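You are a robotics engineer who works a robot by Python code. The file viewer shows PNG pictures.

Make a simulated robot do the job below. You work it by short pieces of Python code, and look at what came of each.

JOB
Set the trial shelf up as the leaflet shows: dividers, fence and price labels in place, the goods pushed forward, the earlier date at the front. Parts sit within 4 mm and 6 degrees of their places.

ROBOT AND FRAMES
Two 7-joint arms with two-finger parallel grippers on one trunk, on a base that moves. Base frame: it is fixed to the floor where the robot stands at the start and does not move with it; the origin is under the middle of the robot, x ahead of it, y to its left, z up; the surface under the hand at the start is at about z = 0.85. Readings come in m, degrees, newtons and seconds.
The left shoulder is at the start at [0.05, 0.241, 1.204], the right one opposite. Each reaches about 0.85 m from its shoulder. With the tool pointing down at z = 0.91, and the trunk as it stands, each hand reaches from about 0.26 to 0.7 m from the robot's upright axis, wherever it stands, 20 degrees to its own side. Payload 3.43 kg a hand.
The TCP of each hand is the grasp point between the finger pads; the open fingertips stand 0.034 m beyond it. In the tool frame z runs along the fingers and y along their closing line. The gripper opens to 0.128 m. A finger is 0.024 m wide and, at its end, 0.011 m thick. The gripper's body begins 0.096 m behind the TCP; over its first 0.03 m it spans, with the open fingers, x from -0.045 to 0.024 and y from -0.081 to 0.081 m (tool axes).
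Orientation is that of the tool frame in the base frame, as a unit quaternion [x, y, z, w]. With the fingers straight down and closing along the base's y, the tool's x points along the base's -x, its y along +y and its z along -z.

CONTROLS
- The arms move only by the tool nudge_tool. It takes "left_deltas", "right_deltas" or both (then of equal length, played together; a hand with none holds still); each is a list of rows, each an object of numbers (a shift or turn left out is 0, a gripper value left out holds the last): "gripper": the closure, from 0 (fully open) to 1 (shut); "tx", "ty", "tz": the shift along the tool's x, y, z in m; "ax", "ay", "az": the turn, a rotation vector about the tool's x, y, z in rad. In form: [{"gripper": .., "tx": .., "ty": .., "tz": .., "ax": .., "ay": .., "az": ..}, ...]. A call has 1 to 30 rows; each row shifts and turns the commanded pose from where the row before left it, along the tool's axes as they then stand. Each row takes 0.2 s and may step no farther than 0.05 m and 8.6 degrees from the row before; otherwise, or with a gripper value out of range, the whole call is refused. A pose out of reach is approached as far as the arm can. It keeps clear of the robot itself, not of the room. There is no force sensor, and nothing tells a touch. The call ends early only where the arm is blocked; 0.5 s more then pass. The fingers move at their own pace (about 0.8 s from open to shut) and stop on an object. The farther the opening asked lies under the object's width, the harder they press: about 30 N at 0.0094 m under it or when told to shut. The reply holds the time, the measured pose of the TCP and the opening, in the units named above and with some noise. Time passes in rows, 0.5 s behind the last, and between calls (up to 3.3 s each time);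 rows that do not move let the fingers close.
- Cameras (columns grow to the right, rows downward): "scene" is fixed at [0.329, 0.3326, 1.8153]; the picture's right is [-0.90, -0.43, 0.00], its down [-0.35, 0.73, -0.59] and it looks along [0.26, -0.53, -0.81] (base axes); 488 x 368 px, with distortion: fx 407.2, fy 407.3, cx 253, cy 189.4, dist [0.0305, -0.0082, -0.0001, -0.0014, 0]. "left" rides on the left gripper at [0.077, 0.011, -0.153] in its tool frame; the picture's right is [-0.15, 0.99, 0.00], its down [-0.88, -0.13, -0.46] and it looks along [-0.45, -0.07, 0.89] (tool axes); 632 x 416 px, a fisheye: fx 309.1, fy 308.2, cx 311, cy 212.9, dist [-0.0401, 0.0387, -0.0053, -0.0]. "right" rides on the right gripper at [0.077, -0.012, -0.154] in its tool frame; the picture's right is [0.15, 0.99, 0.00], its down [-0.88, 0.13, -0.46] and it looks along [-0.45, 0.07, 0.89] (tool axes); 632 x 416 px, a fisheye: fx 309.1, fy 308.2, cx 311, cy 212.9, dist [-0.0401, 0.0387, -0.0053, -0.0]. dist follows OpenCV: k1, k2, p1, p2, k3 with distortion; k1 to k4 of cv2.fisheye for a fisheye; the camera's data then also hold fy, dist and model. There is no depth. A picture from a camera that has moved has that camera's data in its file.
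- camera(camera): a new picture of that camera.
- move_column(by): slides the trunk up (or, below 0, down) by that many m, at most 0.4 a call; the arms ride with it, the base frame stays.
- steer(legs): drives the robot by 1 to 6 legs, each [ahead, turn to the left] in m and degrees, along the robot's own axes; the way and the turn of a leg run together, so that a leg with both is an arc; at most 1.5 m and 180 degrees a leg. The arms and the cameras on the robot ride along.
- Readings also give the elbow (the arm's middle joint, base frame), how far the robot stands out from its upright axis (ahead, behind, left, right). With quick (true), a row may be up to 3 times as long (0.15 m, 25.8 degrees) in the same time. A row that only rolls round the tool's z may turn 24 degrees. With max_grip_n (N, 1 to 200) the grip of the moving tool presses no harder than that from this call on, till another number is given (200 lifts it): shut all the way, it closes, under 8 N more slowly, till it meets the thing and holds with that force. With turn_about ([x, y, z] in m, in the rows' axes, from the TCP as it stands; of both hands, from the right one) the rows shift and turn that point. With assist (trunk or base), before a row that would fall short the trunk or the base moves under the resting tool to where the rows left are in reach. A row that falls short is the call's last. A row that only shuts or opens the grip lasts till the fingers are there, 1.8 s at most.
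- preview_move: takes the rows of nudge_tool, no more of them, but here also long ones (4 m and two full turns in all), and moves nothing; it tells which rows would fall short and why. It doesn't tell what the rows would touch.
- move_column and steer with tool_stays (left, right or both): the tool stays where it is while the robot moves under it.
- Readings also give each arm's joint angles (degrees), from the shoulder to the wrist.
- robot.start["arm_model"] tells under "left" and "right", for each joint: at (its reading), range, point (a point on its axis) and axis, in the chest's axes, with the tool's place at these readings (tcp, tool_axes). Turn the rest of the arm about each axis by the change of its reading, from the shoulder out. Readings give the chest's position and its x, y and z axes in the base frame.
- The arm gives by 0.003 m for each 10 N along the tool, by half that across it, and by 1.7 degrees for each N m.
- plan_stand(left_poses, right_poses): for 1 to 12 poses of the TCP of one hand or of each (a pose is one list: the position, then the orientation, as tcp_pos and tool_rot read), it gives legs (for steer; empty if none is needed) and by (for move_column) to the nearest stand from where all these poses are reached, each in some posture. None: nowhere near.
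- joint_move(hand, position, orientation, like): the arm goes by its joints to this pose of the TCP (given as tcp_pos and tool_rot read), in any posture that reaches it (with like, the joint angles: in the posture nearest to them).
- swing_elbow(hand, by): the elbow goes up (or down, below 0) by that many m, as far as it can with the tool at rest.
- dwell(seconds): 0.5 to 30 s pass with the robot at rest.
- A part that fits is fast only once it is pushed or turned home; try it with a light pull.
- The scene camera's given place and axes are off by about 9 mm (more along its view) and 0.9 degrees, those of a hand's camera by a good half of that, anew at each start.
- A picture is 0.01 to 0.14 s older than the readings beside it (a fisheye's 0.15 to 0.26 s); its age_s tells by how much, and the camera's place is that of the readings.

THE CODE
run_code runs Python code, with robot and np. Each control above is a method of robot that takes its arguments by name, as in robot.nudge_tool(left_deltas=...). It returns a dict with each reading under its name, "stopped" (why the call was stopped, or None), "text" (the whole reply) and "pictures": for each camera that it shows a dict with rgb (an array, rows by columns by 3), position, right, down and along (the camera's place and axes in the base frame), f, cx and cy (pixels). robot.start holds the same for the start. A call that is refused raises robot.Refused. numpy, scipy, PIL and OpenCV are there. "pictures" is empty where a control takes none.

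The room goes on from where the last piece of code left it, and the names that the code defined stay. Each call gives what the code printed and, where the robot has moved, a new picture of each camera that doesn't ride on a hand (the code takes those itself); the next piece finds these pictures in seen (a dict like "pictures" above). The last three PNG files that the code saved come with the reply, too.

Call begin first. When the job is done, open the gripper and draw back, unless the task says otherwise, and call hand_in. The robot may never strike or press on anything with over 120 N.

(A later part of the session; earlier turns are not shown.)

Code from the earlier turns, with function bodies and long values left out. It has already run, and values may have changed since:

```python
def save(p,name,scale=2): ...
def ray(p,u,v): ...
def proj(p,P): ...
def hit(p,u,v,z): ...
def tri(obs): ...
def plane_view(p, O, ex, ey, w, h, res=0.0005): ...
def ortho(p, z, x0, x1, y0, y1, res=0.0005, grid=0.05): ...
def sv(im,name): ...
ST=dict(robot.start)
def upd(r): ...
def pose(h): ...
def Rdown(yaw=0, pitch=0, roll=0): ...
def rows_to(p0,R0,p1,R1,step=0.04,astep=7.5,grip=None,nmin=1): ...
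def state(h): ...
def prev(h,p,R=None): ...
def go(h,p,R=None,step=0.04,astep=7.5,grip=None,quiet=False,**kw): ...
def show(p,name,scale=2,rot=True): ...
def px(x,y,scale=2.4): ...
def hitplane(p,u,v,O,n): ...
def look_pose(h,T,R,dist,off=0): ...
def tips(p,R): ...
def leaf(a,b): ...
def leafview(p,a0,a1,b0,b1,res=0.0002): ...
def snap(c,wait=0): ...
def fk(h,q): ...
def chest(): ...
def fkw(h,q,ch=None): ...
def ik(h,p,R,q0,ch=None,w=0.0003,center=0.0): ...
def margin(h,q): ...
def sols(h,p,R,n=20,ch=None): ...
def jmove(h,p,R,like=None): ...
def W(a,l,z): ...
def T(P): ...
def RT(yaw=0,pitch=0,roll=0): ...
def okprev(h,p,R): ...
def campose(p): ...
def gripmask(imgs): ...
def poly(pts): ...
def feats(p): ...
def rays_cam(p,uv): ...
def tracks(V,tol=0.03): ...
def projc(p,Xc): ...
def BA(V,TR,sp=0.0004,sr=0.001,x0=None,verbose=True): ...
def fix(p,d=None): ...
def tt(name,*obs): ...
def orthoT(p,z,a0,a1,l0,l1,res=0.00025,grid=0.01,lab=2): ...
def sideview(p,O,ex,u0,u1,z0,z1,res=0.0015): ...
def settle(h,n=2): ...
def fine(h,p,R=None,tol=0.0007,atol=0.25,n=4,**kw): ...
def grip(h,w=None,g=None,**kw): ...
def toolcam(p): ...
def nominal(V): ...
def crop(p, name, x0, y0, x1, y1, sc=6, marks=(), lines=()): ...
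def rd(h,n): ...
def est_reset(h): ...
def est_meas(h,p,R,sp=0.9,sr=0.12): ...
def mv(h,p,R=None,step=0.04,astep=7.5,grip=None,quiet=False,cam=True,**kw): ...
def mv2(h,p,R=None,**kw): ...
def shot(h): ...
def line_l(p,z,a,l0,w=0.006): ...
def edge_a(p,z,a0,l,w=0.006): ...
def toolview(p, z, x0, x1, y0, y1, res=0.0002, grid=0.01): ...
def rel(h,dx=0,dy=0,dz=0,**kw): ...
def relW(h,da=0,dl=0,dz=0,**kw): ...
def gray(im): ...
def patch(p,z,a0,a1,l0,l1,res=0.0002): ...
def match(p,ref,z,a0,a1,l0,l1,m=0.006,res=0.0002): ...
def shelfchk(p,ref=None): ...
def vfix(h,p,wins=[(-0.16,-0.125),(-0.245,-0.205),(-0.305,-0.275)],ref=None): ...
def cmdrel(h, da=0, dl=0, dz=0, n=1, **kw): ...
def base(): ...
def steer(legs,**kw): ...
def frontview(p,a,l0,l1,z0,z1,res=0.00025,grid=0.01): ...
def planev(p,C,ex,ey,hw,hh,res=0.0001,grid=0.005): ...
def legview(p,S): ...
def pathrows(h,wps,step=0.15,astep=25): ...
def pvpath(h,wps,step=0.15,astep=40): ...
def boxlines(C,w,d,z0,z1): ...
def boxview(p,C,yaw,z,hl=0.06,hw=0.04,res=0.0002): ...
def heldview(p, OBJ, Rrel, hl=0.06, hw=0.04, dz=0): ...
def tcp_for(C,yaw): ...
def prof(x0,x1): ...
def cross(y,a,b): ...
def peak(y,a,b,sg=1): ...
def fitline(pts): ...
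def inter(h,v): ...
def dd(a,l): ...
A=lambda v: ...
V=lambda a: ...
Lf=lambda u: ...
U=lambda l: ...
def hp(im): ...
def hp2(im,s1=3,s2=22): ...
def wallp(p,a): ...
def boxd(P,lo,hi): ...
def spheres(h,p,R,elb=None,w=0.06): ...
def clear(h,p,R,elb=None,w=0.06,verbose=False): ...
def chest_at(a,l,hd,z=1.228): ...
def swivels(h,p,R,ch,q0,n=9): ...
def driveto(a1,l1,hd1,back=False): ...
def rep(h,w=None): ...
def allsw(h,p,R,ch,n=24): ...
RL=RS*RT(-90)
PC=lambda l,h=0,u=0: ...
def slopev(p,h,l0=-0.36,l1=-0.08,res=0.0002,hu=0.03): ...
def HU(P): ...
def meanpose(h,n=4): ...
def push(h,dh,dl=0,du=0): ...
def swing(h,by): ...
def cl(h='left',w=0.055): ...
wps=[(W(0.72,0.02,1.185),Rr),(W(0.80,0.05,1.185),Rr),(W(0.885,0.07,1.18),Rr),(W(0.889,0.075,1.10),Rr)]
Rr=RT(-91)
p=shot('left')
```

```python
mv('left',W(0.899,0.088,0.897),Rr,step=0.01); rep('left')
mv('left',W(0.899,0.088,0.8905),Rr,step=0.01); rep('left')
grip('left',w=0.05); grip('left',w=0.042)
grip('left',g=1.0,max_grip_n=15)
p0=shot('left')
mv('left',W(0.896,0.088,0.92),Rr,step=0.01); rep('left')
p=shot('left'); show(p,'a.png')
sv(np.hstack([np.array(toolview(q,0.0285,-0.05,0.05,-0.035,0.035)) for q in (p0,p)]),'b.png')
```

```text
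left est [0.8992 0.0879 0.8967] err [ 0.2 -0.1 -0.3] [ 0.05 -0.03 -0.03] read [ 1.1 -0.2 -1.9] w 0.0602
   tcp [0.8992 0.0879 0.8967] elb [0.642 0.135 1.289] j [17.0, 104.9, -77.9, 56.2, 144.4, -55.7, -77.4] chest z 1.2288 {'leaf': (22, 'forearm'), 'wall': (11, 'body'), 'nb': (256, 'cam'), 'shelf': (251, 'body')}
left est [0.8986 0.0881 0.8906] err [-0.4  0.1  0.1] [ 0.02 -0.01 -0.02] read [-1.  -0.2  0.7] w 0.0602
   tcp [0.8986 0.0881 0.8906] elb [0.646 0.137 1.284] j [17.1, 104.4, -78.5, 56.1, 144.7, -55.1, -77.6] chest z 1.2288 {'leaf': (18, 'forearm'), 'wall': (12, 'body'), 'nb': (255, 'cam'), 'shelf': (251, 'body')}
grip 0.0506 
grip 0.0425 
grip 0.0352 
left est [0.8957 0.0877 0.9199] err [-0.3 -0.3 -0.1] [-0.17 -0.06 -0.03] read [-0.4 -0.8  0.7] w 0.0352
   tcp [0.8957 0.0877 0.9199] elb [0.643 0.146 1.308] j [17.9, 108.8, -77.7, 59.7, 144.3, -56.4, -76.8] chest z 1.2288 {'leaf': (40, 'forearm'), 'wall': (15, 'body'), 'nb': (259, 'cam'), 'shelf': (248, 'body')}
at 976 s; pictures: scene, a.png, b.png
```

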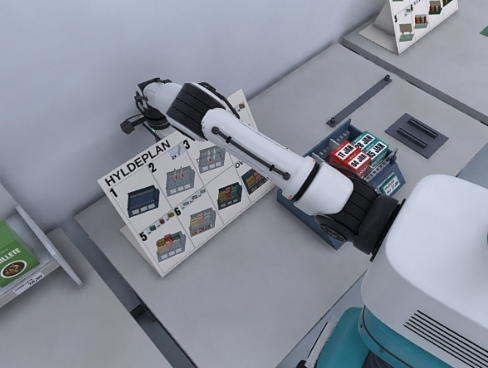

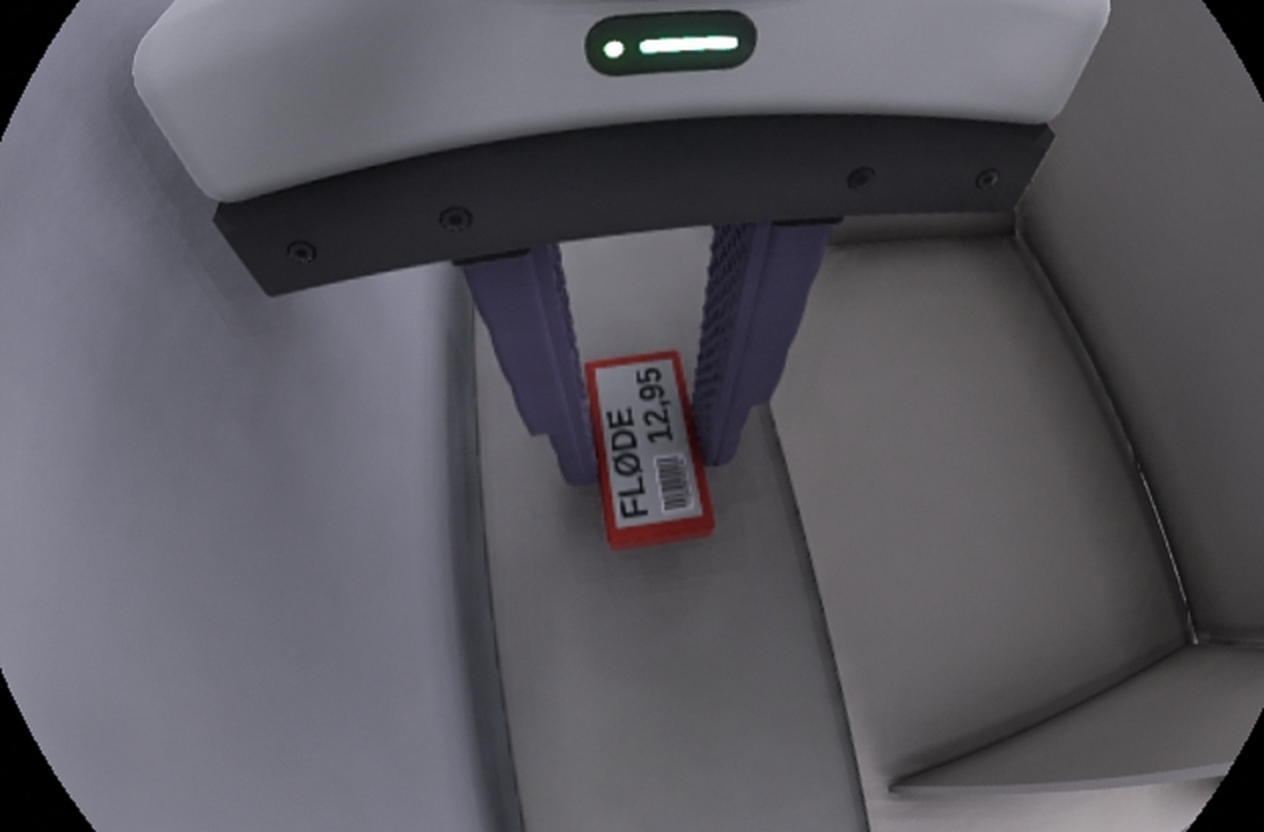

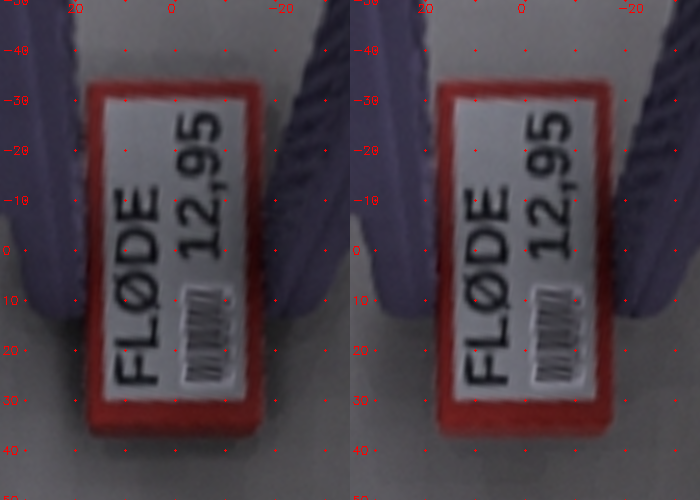

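```python
for z in (0.97,1.04,1.11):
    mv('left',W(0.891,0.086,z),Rr,step=0.02); rep('left')
mv('left',W(0.875,0.075,1.19),Rr,step=0.02); rep('left')
mv('left',W(0.79,0.05,1.195),Rr,step=0.025); rep('left')
mv('left',W(0.71,0.0,1.185),Rr,step=0.025); rep('left')
mv('left',W(0.67,-0.03,1.12),Rr,step=0.025); rep('left')
```

```text
left est [0.8915 0.0868 0.9702] err [0.5 0.8 0.2] [-0.12  0.31 -0.11] read [0.7 0.9 0. ] w 0.0352
   tcp [0.8915 0.0868 0.9702] elb [0.627 0.155 1.334] j [20.9, 114.6, -75.2, 62.4, 140.9, -62.4, -74.6] chest z 1.2262 {'leaf': (26, 'body'), 'wall': (18, 'body'), 'nb': (273, 'cam'), 'shelf': (253, 'body')}
left est [0.8906 0.0859 1.0391] err [-0.4 -0.1 -0.9] [ 0.05 -0.01  0.27] read [-1.  -0.3 -1.8] w 0.0352
   tcp [0.8906 0.0859 1.0391] elb [0.613 0.161 1.363] j [20.8, 120.9, -69.6, 62.8, 139.3, -70.2, -73.0] chest z 1.2262 {'leaf': (30, 'body'), 'wall': (20, 'body'), 'nb': (304, 'cam'), 'shelf': (277, 'body')}
left est [0.8912 0.0851 1.1106] err [ 0.2 -0.9  0.6] [ 0.05 -0.11 -0.07] read [ 1.2 -2.  -0.2] w 0.0352
   tcp [0.8912 0.0851 1.1106] elb [0.603 0.164 1.382] j [20.2, 124.4, -62.2, 57.9, 137.3, -80.5, -73.7] chest z 1.227 {'leaf': (57, 'finger'), 'wall': (20, 'body'), 'nb': (319, 'cam'), 'shelf': (293, 'finger')}
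left est [0.8746 0.0746 1.1904] err [-0.4 -0.4  0.4] [-0.12  0.15 -0.09] read [ 0.1 -1.   1. ] w 0.0352
   tcp [0.8746 0.0746 1.1904] elb [0.589 0.154 1.409] j [17.0, 130.0, -54.6, 54.5, 138.7, -90.5, -73.5] chest z 1.2266 {'leaf': (62, 'finger'), 'wall': (36, 'body'), 'nb': (345, 'cam'), 'shelf': (306, 'finger')}
left est [0.79   0.0504 1.1954] err [0.  0.4 0.4] [ 0.11 -0.22 -0.07] read [-0.3 -0.2  1.5] w 0.0352
   tcp [0.79   0.0504 1.1954] elb [0.54  0.214 1.418] j [35.0, 138.1, -50.8, 83.1, 127.5, -90.7, -53.7] chest z 1.227 {'leaf': (48, 'finger'), 'wall': (121, 'body'), 'nb': (324, 'forearm'), 'shelf': (240, 'finger')}
left est [ 0.7103 -0.0012  1.1841] err [ 0.3 -1.2 -0.9] [-0.07 -0.19 -0.08] read [ 0.8 -2.1 -1.7] w 0.0352
   tcp [ 0.7103 -0.0012  1.1841] elb [0.541 0.242 1.389] j [45.2, 136.3, -43.0, 102.6, 122.6, -93.9, -32.2] chest z 1.2267 {'leaf': (66, 'finger'), 'wall': (201, 'body'), 'nb': (288, 'forearm'), 'shelf': (171, 'finger')}
left est [ 0.6699 -0.0293  1.1193] err [-0.1  0.7 -0.7] [-0.14  0.12 -0.07] read [ 1.4  0.3 -1.2] w 0.0352
   tcp [ 0.6699 -0.0293  1.1193] elb [0.555 0.25  1.367] j [49.8, 132.6, -48.9, 116.4, 117.4, -86.0, -20.3] chest z 1.2262 {'leaf': (69, 'finger'), 'wall': (240, 'body'), 'nb': (268, 'forearm'), 'shelf': (91, 'finger')}
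at 988 s; pictures: scene
```

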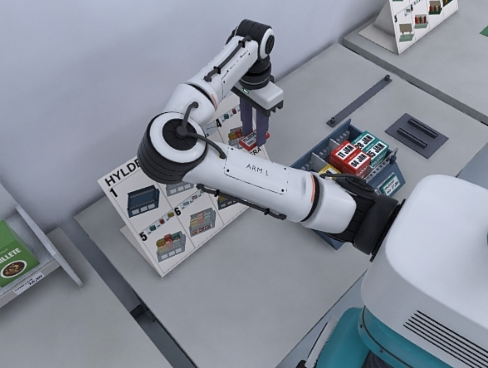

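```python
mv('left',W(0.66,-0.04,1.08),Rr,step=0.025)
swing('left',-0.08)
swing('left',-0.06)
est_reset('left')
mv('left',W(0.63,-0.14,1.085),RT(-90),step=0.02); rep('left')
mv('left',W(0.56,-0.24,1.095),RT(-90),step=0.02); rep('left')
```

```text
left est [ 0.6607 -0.0391  1.0804] err [0.7 0.9 0.4] [-0.02  0.17  0.26] read [1.8 2.3 0.2] w 0.0352
None time_s: 990.4 left_tcp_pos: [0.6052, -0.2715, 1.0815] left_tool_rot: [0.827, 0.562, -0.002, -0.001] left_grip_width: 0.0352 left_joint angles: [70.9, 122.2, -61.7, 120.4, 105.0, -95.0, -10.9] left_elb
   tcp [ 0.6607 -0.0391  1.0804] elb [0.587 0.25  1.284] j [70.9, 122.2, -61.7, 120.4, 105.0, -95.0, -10.9] chest z 1.2263 {'leaf': (58, 'finger'), 'wall': (250, 'body'), 'nb': (238, 'forearm'), 'shelf': (50, 'finger')}
None time_s: 991.7 left_tcp_pos: [0.6052, -0.2714, 1.0818] left_tool_rot: [0.827, 0.562, -0.002, -0.001] left_grip_width: 0.0352 left_joint angles: [92.7, 117.4, -72.6, 120.2, 99.3, -107.6, -8.2] left_elbo
   tcp [ 0.6607 -0.0391  1.0804] elb [0.603 0.241 1.222] j [92.7, 117.4, -72.6, 120.2, 99.3, -107.6, -8.2] chest z 1.2221 {'leaf': (58, 'finger'), 'wall': (250, 'body'), 'nb': (241, 'forearm'), 'shelf': (50, 'finger')}
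left est [ 0.6282 -0.14    1.0835] err [-1.8 -0.  -1.5] [-0.1  -0.09 -0.02] read [-2.1 -0.8 -1.5] w 0.0352
   tcp [ 0.6282 -0.14    1.0835] elb [0.651 0.147 1.236] j [83.0, 97.9, -64.9, 116.6, 99.0, -105.6, 8.3] chest z 1.224 {'leaf': (91, 'finger'), 'wall': (276, 'forearm'), 'nb': (325, 'forearm'), 'shelf': (48, 'finger')}
left est [ 0.5585 -0.2422  1.0949] err [-1.5 -2.2 -0.1] [ 0.32  0.04 -0.04] read [-1.6 -2.6 -0.8] w 0.0352
   tcp [ 0.5585 -0.2422  1.0949] elb [0.658 0.017 1.221] j [83.9, 73.7, -62.5, 109.7, 96.2, -111.1, 25.0] chest z 1.224 {'leaf': (121, 'forearm'), 'wall': (269, 'forearm'), 'nb': (435, 'forearm'), 'shelf': (60, 'finger')}
at 996 s; pictures: scene
```

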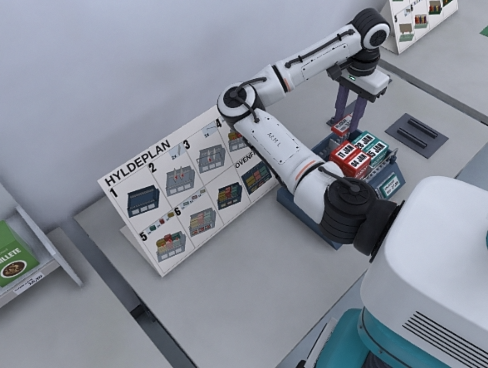

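```python
swing('left',0.045)
est_reset('left')
wps=[(W(0.44,-0.29,1.10),RT(-90)),(W(0.31,-0.29,1.10),RT(-90)),(PC(-0.28,0.16),RL),(PC(-0.285,0.09,-0.001),RL)]
if pvpath('left',wps):
    for q,R in wps:
        mv('left',q,R,step=0.03,astep=6); rep('left')
    p1=shot('left')
    mv('left',PC(-0.2258,0.07,-0.0014),RL,step=0.03)
    mv2('left',PC(-0.2258,0.062,-0.0014),RL)
    p=shot('left'); show(p,'a.png')
    sv(np.vstack([np.array(slopev(q,0.005,-0.29,-0.16,res=0.00015)) for q in (p1,p)]),'b.png')
    sv(toolview(p,0.0285,-0.05,0.05,-0.035,0.035),'c.png')
```

```text
None time_s: 997.4 left_tcp_pos: [0.4352, -0.4259, 1.0942] left_tool_rot: [0.823, 0.567, 0.002, -0.003] left_grip_width: 0.0352 left_joint angles: [110.2, 75.5, -94.0, 110.0, 100.5, -103.0, 23.8] left_elbo
   tcp [ 0.5585 -0.2422  1.0949] elb [0.656 0.031 1.261] j [110.2, 75.5, -94.0, 110.0, 100.5, -103.0, 23.8] chest z 1.2271 {'leaf': (149, 'forearm'), 'wall': (271, 'forearm'), 'nb': (438, 'forearm'), 'shelf': (60, 'finger')}
[1, 2, 4, 5] every row is in reach
left est [ 0.4411 -0.2904  1.1005] err [ 1.1 -0.4  0.5] [ 0.02  0.17 -0.  ] read [ 1.9 -0.9 -0.5] w 0.0352
   tcp [ 0.4411 -0.2904  1.1005] elb [ 0.631 -0.06   1.288] j [109.3, 56.9, -93.1, 111.2, 104.6, -98.1, 43.3] chest z 1.2266 {'leaf': (186, 'forearm'), 'wall': (296, 'forearm'), 'nb': (533, 'forearm'), 'shelf': (65, 'finger')}
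left est [ 0.3112 -0.2895  1.0986] err [ 1.2  0.5 -1.4] [-0.25 -0.03 -0.07] read [ 2.5  1.3 -1.7] w 0.0352
   tcp [ 0.3112 -0.2895  1.0986] elb [ 0.574 -0.139  1.313] j [108.8, 38.2, -91.3, 113.9, 107.4, -93.4, 64.3] chest z 1.2295 {'leaf': (246, 'forearm'), 'wall': (353, 'forearm'), 'nb': (619, 'forearm'), 'shelf': (81, 'finger')}
left est [ 0.3036 -0.2804  0.9893] err [-0.  -0.4  0.6] [ 0.14 -0.19 -0.23] read [-0.6 -0.4  0.7] w 0.0352
   tcp [ 0.3036 -0.2804  0.9893] elb [ 0.387 -0.233  1.312] j [108.2, -1.3, -120.0, 103.7, 99.0, -102.2, 84.9] chest z 1.2274 {'leaf': (365, 'finger'), 'wall': (540, 'forearm'), 'nb': (749, 'forearm'), 'shelf': (41, 'finger')}
left est [ 0.3521 -0.2845  0.9394] err [-0.4  0.5  0.8] [ 0.1  -0.11  0.23] read [0.1 0.2 1.7] w 0.0352
   tcp [ 0.3521 -0.2845  0.9394] elb [ 0.416 -0.236  1.296] j [104.5, 3.5, -127.7, 105.2, 91.7, -96.2, 84.4] chest z 1.2264 {'leaf': (312, 'finger'), 'wall': (511, 'forearm'), 'nb': (737, 'forearm'), 'shelf': (-1, 'finger')}
left est [ 0.3652 -0.2255  0.9234] err [-1.1  0.3 -0.7] [-0.08 -0.03  0.15] read [-1.7  0.1 -1. ] w 0.0352
left est [ 0.3726 -0.2259  0.9184] err [ 0.6 -0.1 -0. ] [-0.03 -0.03  0.05] read [ 1.1 -1.1 -0.4] w 0.0352
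at 1009 s; pictures: scene, a.png, b.png, c.png
```

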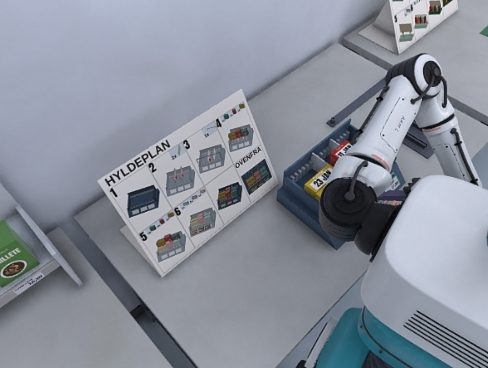

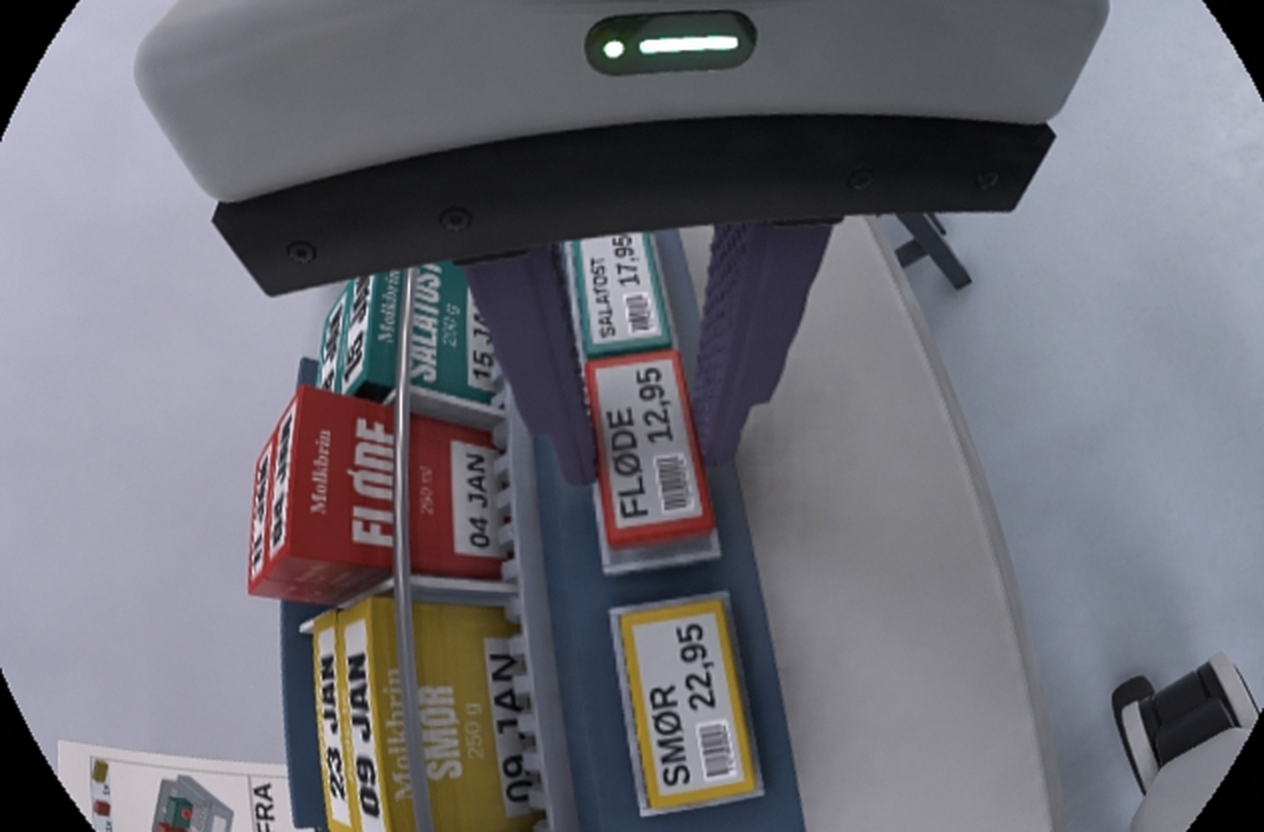

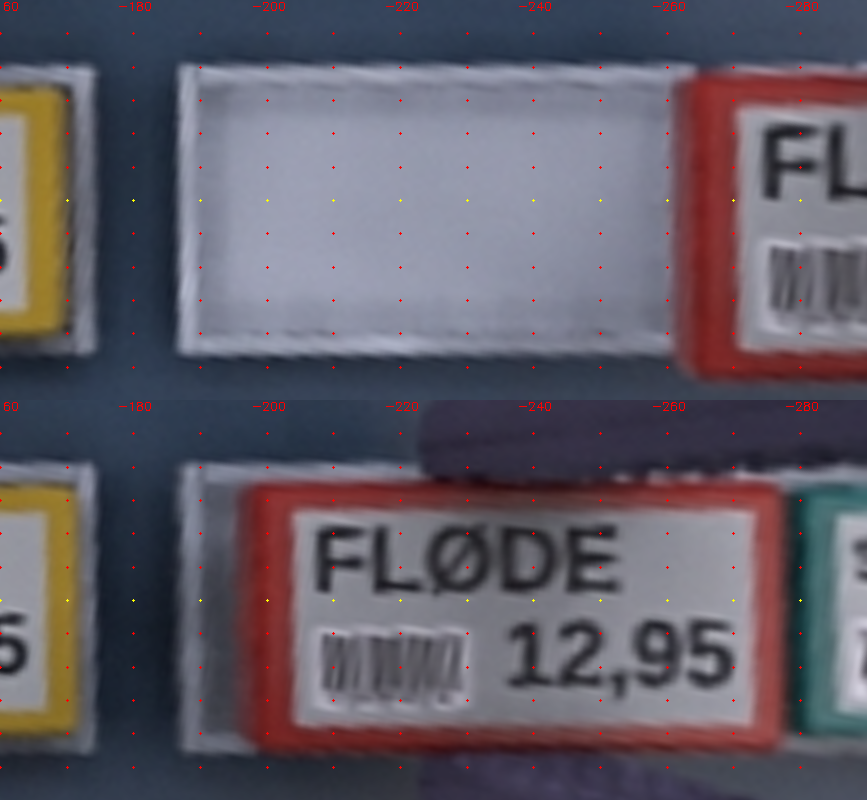

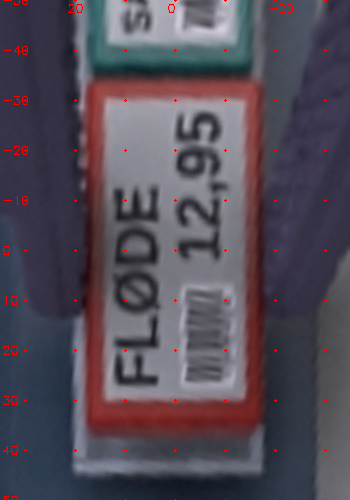

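```python
mv2('left',PC(-0.2257,0.054,-0.0013),RL)
mv2('left',PC(-0.2257,0.049,-0.0013),RL)
print(HU(pose('left')[0]))
p=shot('left'); sv(slopev(p,0.005,-0.29,-0.17,res=0.0001),'b.png')
```

```text
left est [ 0.3776 -0.2258  0.9129] err [-0.1 -0.1  0. ] [-0.04  0.05 -0.07] read [ 0.1 -0.4  0.7] w 0.0352
left est [ 0.3811 -0.2256  0.9092] err [-0.1  0.1 -0.1] [-0.03  0.04 -0.06] read [-0.6  0.1 -0. ] w 0.0352
[-0.2256  0.0494 -0.0018]
at 1013 s; pictures: scene, b.png
```

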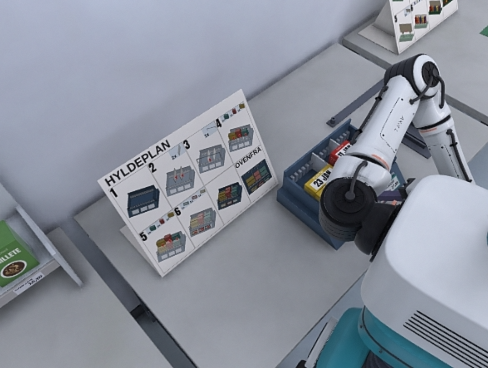

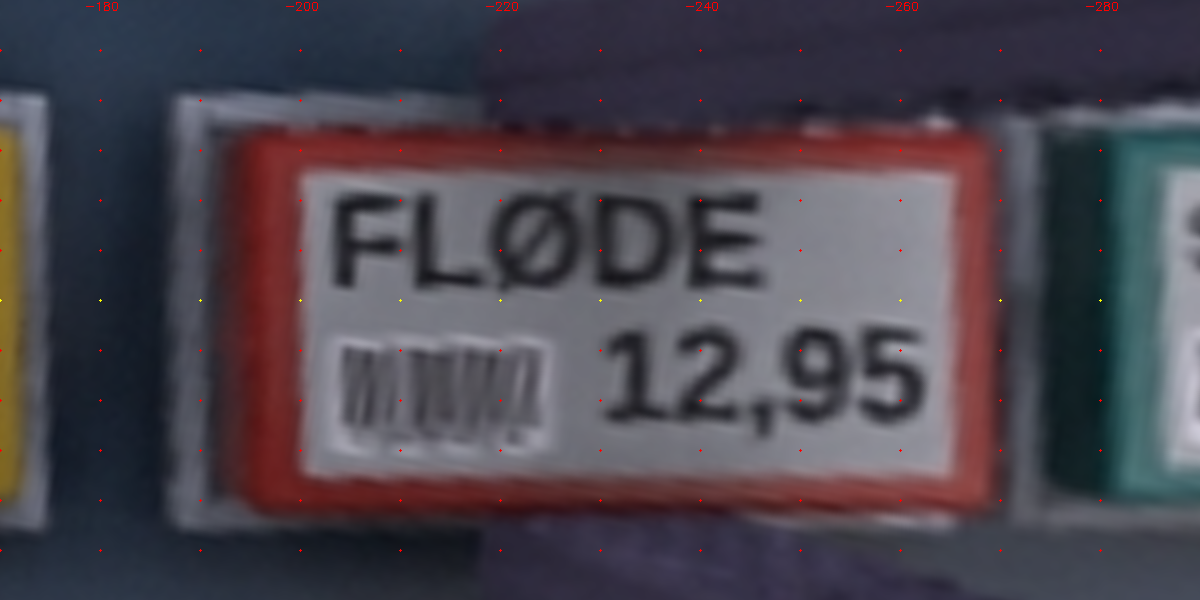

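```python
push('left',-0.002,dl=-0.0003,du=0.0002)
for i in range(5): push('left',-0.0015)
```

```text
cmd [ 0.3827 -0.2259  0.9079] tcp [ 0.8  0.6 -0.1] cam [1.5 0.4 0.3] fk [1.5 0.2 0.1] rot [-0.1  0.1 -0.2] w 0.0352
   l,h,u [-0.2253  0.0463 -0.0008]
cmd [ 0.3837 -0.2259  0.9069] tcp [ 0.9 -0.1  0. ] cam [-0.2 -1.  -0.7] fk [ 0.9 -0.3  0.4] rot [-0.1  0.1 -0.2] w 0.0352
   l,h,u [-0.2261  0.0449 -0.0006]
cmd [ 0.3848 -0.2259  0.9058] tcp [1.1 0.4 0.9] cam [ 0.3 -0.  -0.4] fk [ 0.4 -0.1  0.6] rot [-0.  -0.  -0.1] w 0.0352
   l,h,u [-0.2256  0.0438  0.0002]
cmd [ 0.3859 -0.2259  0.9047] tcp [0.1 0.4 2. ] cam [-0.7  0.   0.8] fk [-0.1  0.3  1.5] rot [-0.   0.1 -0.2] w 0.0352
   l,h,u [-0.2256  0.0438  0.0002]
cmd [ 0.3869 -0.2259  0.9037] tcp [-1.   0.4  3. ] cam [-1.8  0.   1.8] fk [-1.3  0.5  2.5] rot [-0.2  0.2 -0.1] w 0.0352
   l,h,u [-0.2256  0.0438  0.0002]
cmd [ 0.388  -0.2259  0.9026] tcp [-2.   0.4  4. ] cam [-2.9  0.   2.7] fk [-2.7  0.3  3.3] rot [-0.2  0.2 -0.2] w 0.0352
   l,h,u [-0.2256  0.0437  0.0001]
at 1019 s; pictures: scene
```

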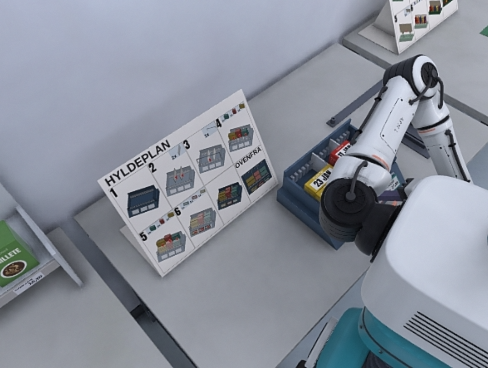

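```python
push('left',0.0042)
push('left',0.0017)
held=HU(pose('left')[0])[1]<0.0443
print('held',held)
push('left',-0.0017)
if held:
    grip('left',w=0.048)
    push('left',0.005)
    est_reset('left')
    mv('left',PC(-0.226,0.08,-0.001),RL)
    q0=shot('left')
    mv('left',PC(-0.29,0.09,-0.001),RL)
    q1=shot('left')
    mv('left',PC(-0.25,0.16,-0.001),RL)
    q2=shot('left'); show(q2,'a.png')
    sv(np.vstack([np.array(slopev(q,0.0156,-0.36,-0.08,res=0.00022)) for q in (q0,q1,q2)]),'b.png')
```

```text
cmd [ 0.385  -0.2259  0.9056] tcp [0.9 0.4 1. ] cam [ 0.1  0.  -0.1] fk [-0.5  0.7 -0.1] rot [-0.2  0.2 -0.2] w 0.0352
   l,h,u [-0.2256  0.0437  0.0001]
cmd [ 0.3838 -0.2259  0.9068] tcp [ 2.2  0.3 -0.2] cam [ 1.3  0.  -1.3] fk [ 0.9  0.5 -1.1] rot [-0.2  0.2 -0.2] w 0.0352
   l,h,u [-0.2256  0.0437  0.0001]
held True
cmd [ 0.385  -0.2259  0.9056] tcp [1.  0.3 1.1] cam [ 0.1 -0.  -0.1] fk [-0.4  0.7 -0.1] rot [-0.2  0.1 -0. ] w 0.0352
   l,h,u [-0.2256  0.0438  0.0002]
grip 0.0483 
cmd [ 0.3815 -0.2259  0.9091] tcp [1.4 0.4 1.5] cam [1.2 0.7 1.6] fk [ 0.8 -0.   0.2] rot [-0.1  0.1 -0.1] w 0.0483
   l,h,u [-0.2256  0.0488  0.0007]
left est [ 0.3583 -0.226   0.9302] err [-1.3  0.  -1.3] [0.26 0.06 0.05] read [-1.2 -0.1 -1.2] w 0.0483
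left est [ 0.3527 -0.2895  0.9404] err [0.2 0.5 1.8] [-0.1  -0.1   0.23] read [0.5 0.3 2.1] w 0.0483
left est [ 0.3037 -0.2504  0.9876] err [ 0.7 -0.4 -0.5] [-0.16 -0.05 -0.13] read [ 1.   0.2 -0. ] w 0.0483
at 1027 s; pictures: scene, a.png, b.png
```

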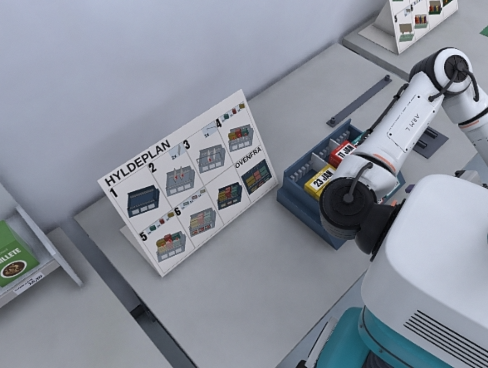

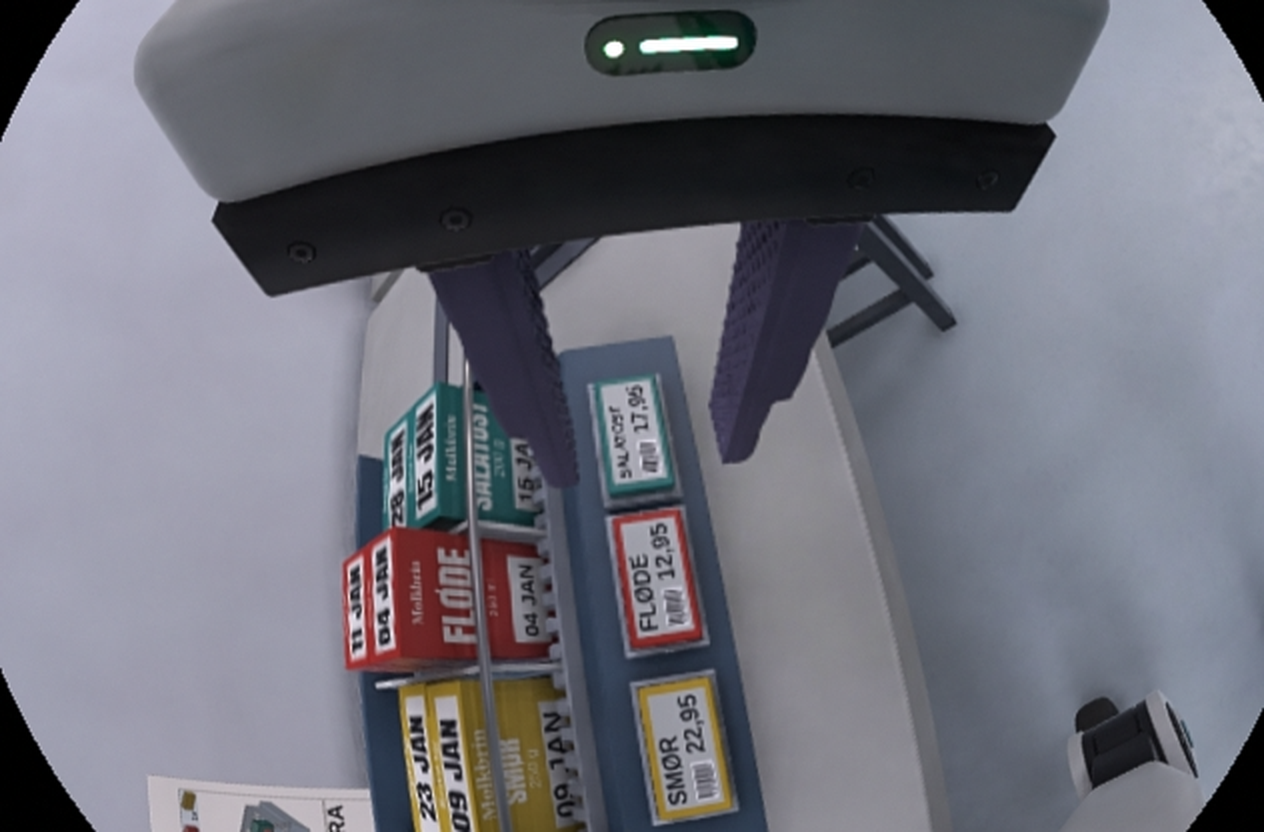

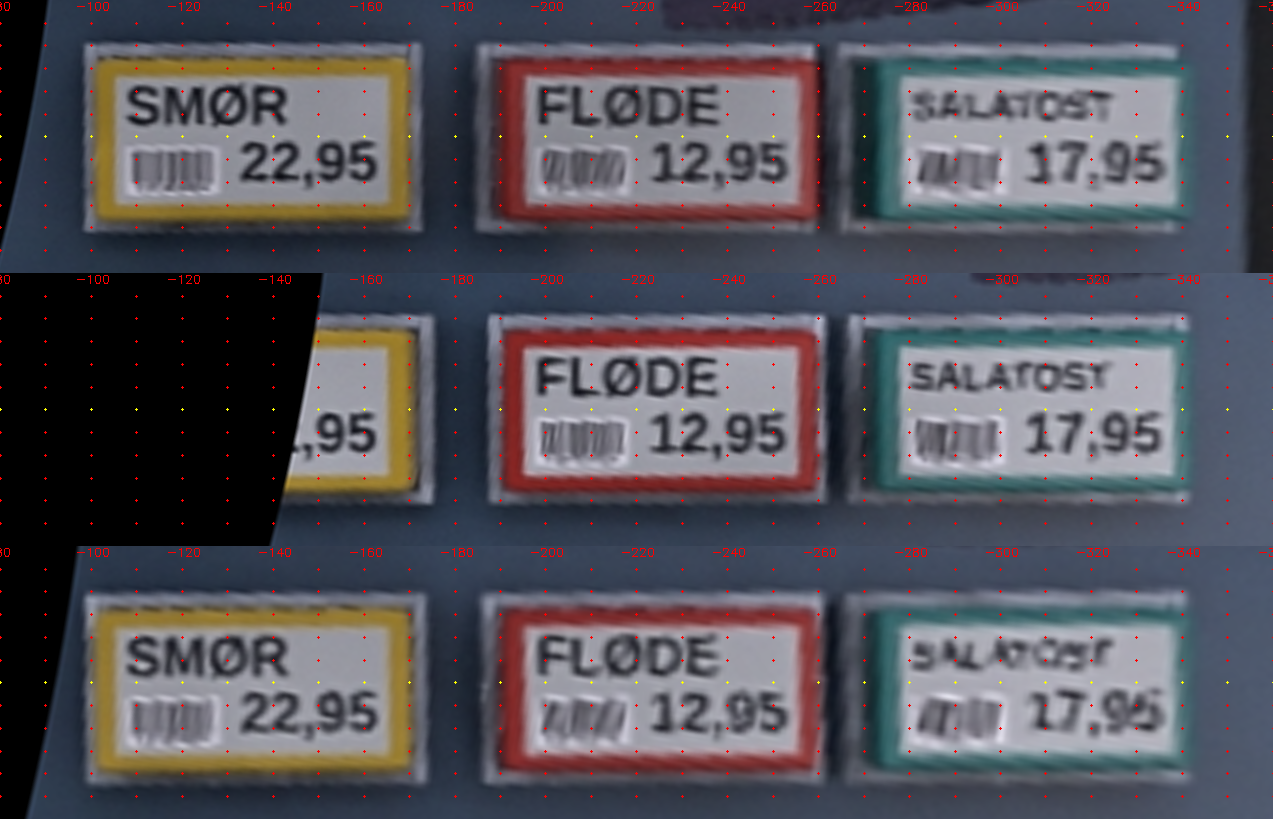

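```python
mv('left',W(0.31,-0.29,1.11),RT(-90),step=0.03,astep=6)
grip('left',g=0.0)
mv('left',W(0.48,-0.29,1.115),RT(-90),step=0.03); rep('left')
pt=shot('left')
sv(orthoT(pt,0.97,0.38,0.62,-0.38,-0.06,res=0.0003),'top.png')
mv('left',W(0.58,-0.14,1.10),RT(-90),step=0.03); rep('left')
pl=shot('left'); show(pl,'a.png')
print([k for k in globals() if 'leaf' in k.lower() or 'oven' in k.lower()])
```

```text
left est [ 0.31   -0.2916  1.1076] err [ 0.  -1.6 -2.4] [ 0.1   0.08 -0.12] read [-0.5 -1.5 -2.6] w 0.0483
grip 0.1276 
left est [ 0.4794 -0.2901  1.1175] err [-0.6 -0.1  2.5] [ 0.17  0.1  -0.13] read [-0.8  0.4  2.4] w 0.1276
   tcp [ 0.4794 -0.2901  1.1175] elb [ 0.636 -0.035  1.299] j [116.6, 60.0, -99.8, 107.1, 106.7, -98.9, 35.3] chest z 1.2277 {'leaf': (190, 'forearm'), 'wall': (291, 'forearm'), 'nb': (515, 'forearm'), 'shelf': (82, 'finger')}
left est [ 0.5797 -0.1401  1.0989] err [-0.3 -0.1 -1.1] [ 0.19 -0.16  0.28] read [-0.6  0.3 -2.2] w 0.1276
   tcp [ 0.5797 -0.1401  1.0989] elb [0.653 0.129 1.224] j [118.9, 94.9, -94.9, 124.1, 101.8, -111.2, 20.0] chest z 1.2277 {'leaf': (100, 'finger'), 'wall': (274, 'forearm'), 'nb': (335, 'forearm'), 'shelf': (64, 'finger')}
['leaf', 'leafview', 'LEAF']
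at 1036 s; pictures: scene, top.png, a.png
```

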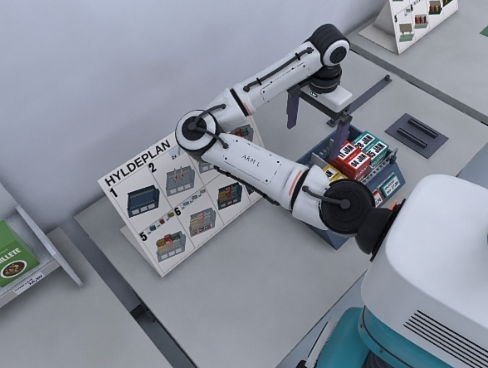

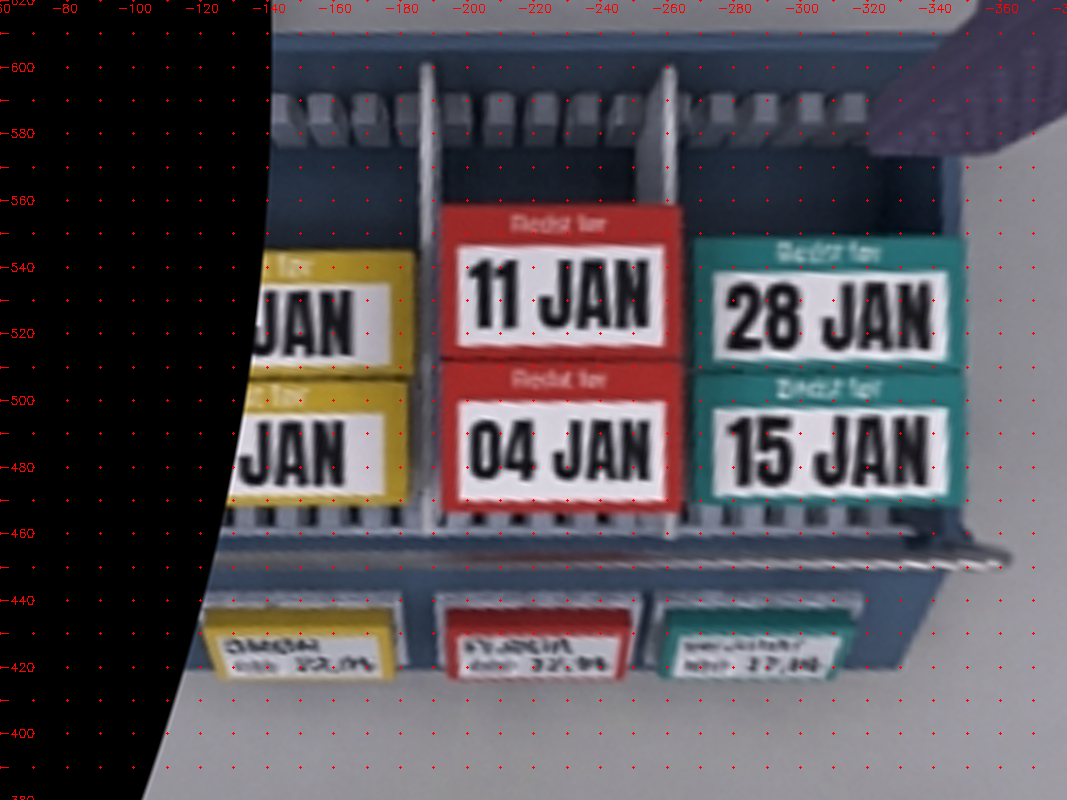

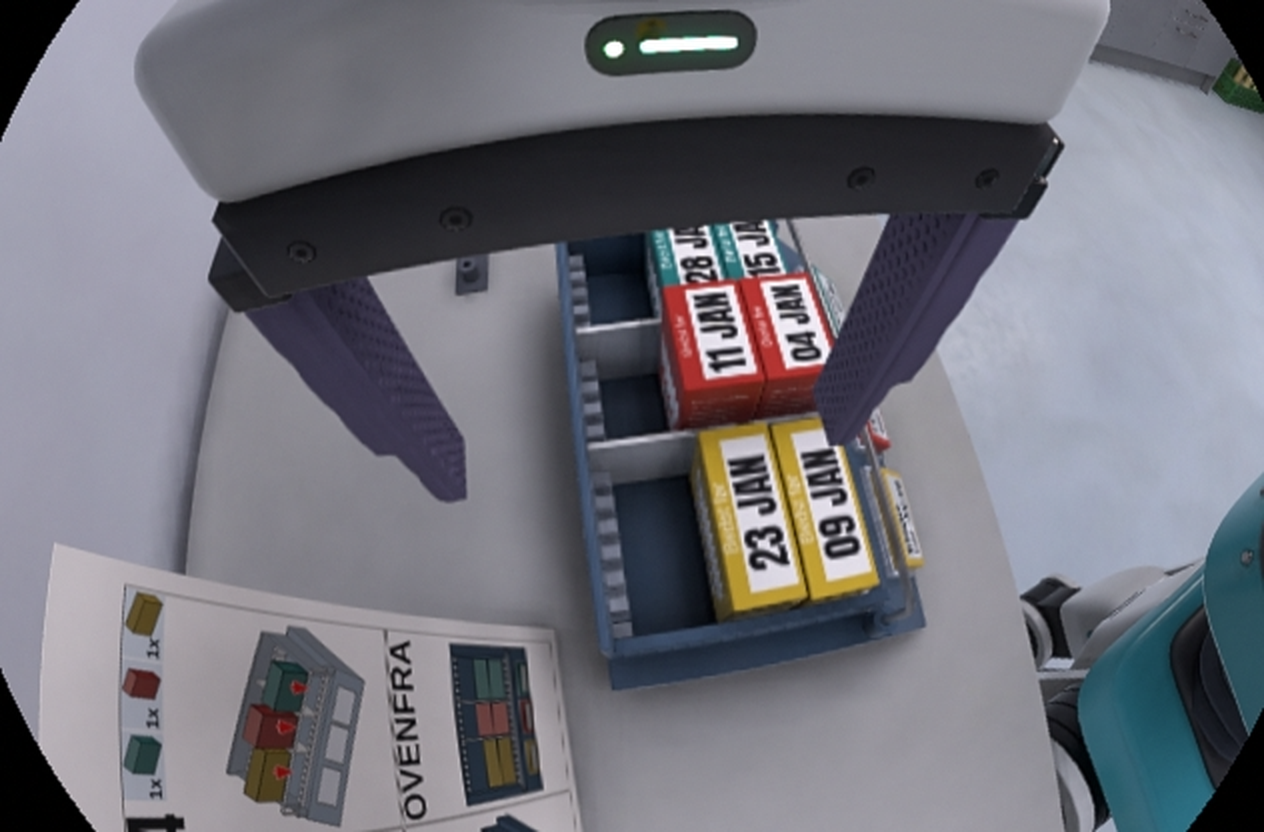

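```python
mv('left',W(0.48,-0.29,1.115),RT(-90),step=0.03)
mv('left',W(0.27,-0.34,1.12),RT(-90),step=0.03); rep('left')
r=robot.dwell(seconds=3); upd(r)
print(ST['left_grip_width'],ST['right_grip_width'],T(pose('right')[0]))
p=shot('left'); show(p,'a.png')
```

```text
left est [ 0.4804 -0.2887  1.1155] err [0.4 1.3 0.5] [-0.23 -0.09 -0.11] read [ 1.   1.3 -0.7] w 0.1276
left est [ 0.2709 -0.3399  1.1205] err [0.9 0.1 0.5] [-0.21 -0.1  -0.09] read [ 1.3 -0.2 -0.1] w 0.1276
   tcp [ 0.2709 -0.3399  1.1205] elb [ 0.519 -0.175  1.346] j [114.4, 26.2, -97.3, 99.1, 111.9, -90.4, 59.7] chest z 1.2309 {'leaf': (314, 'forearm'), 'wall': (408, 'forearm'), 'nb': (672, 'forearm'), 'shelf': (96, 'finger')}
0.1276 0.128 [-0.0845 -0.3913  1.1552]
at 1043 s; pictures: scene, a.png
```

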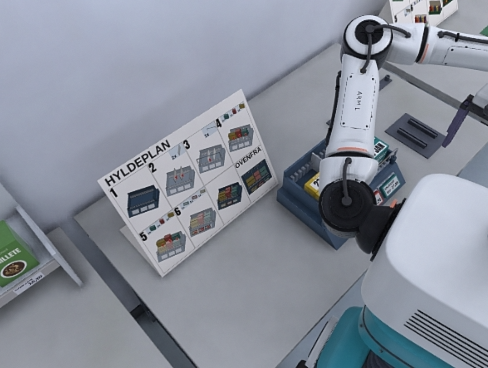

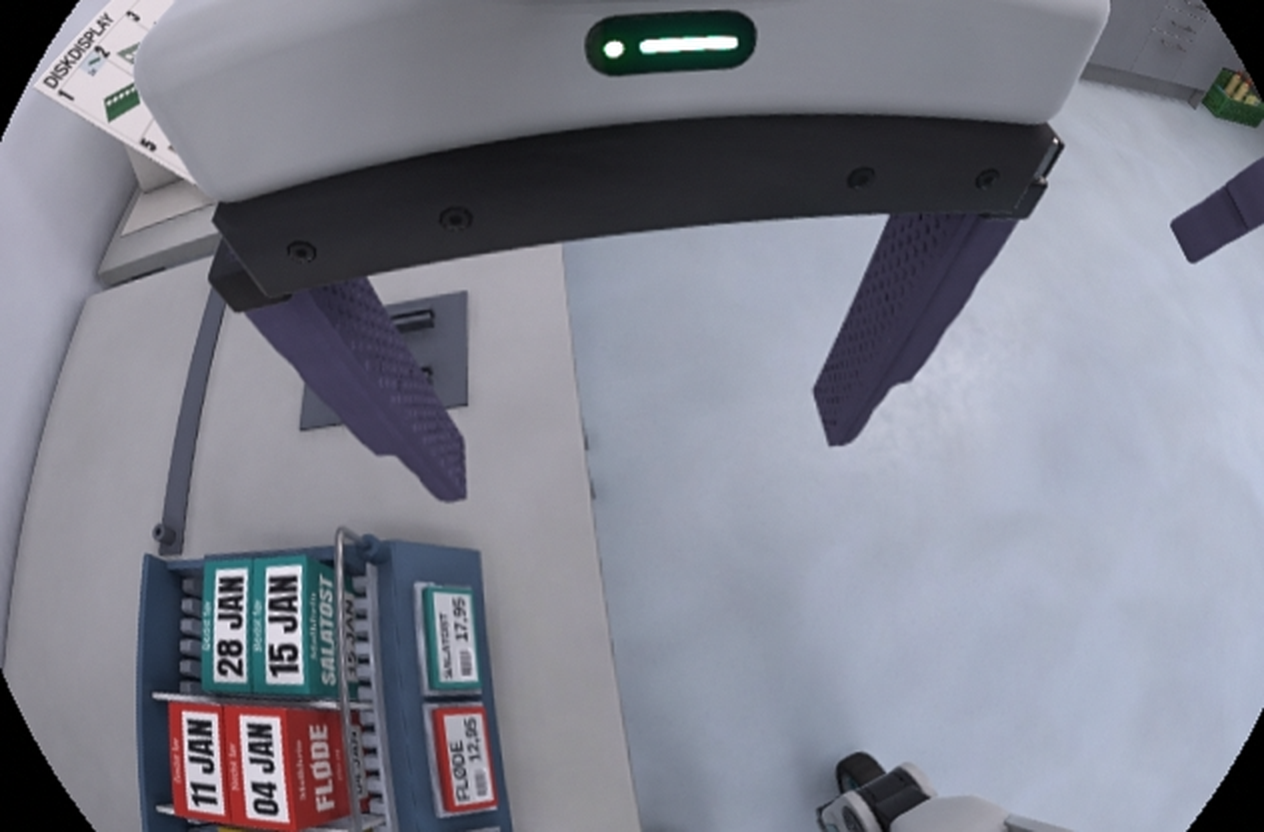

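Request:
hand_in()

```text
Handed in.
```

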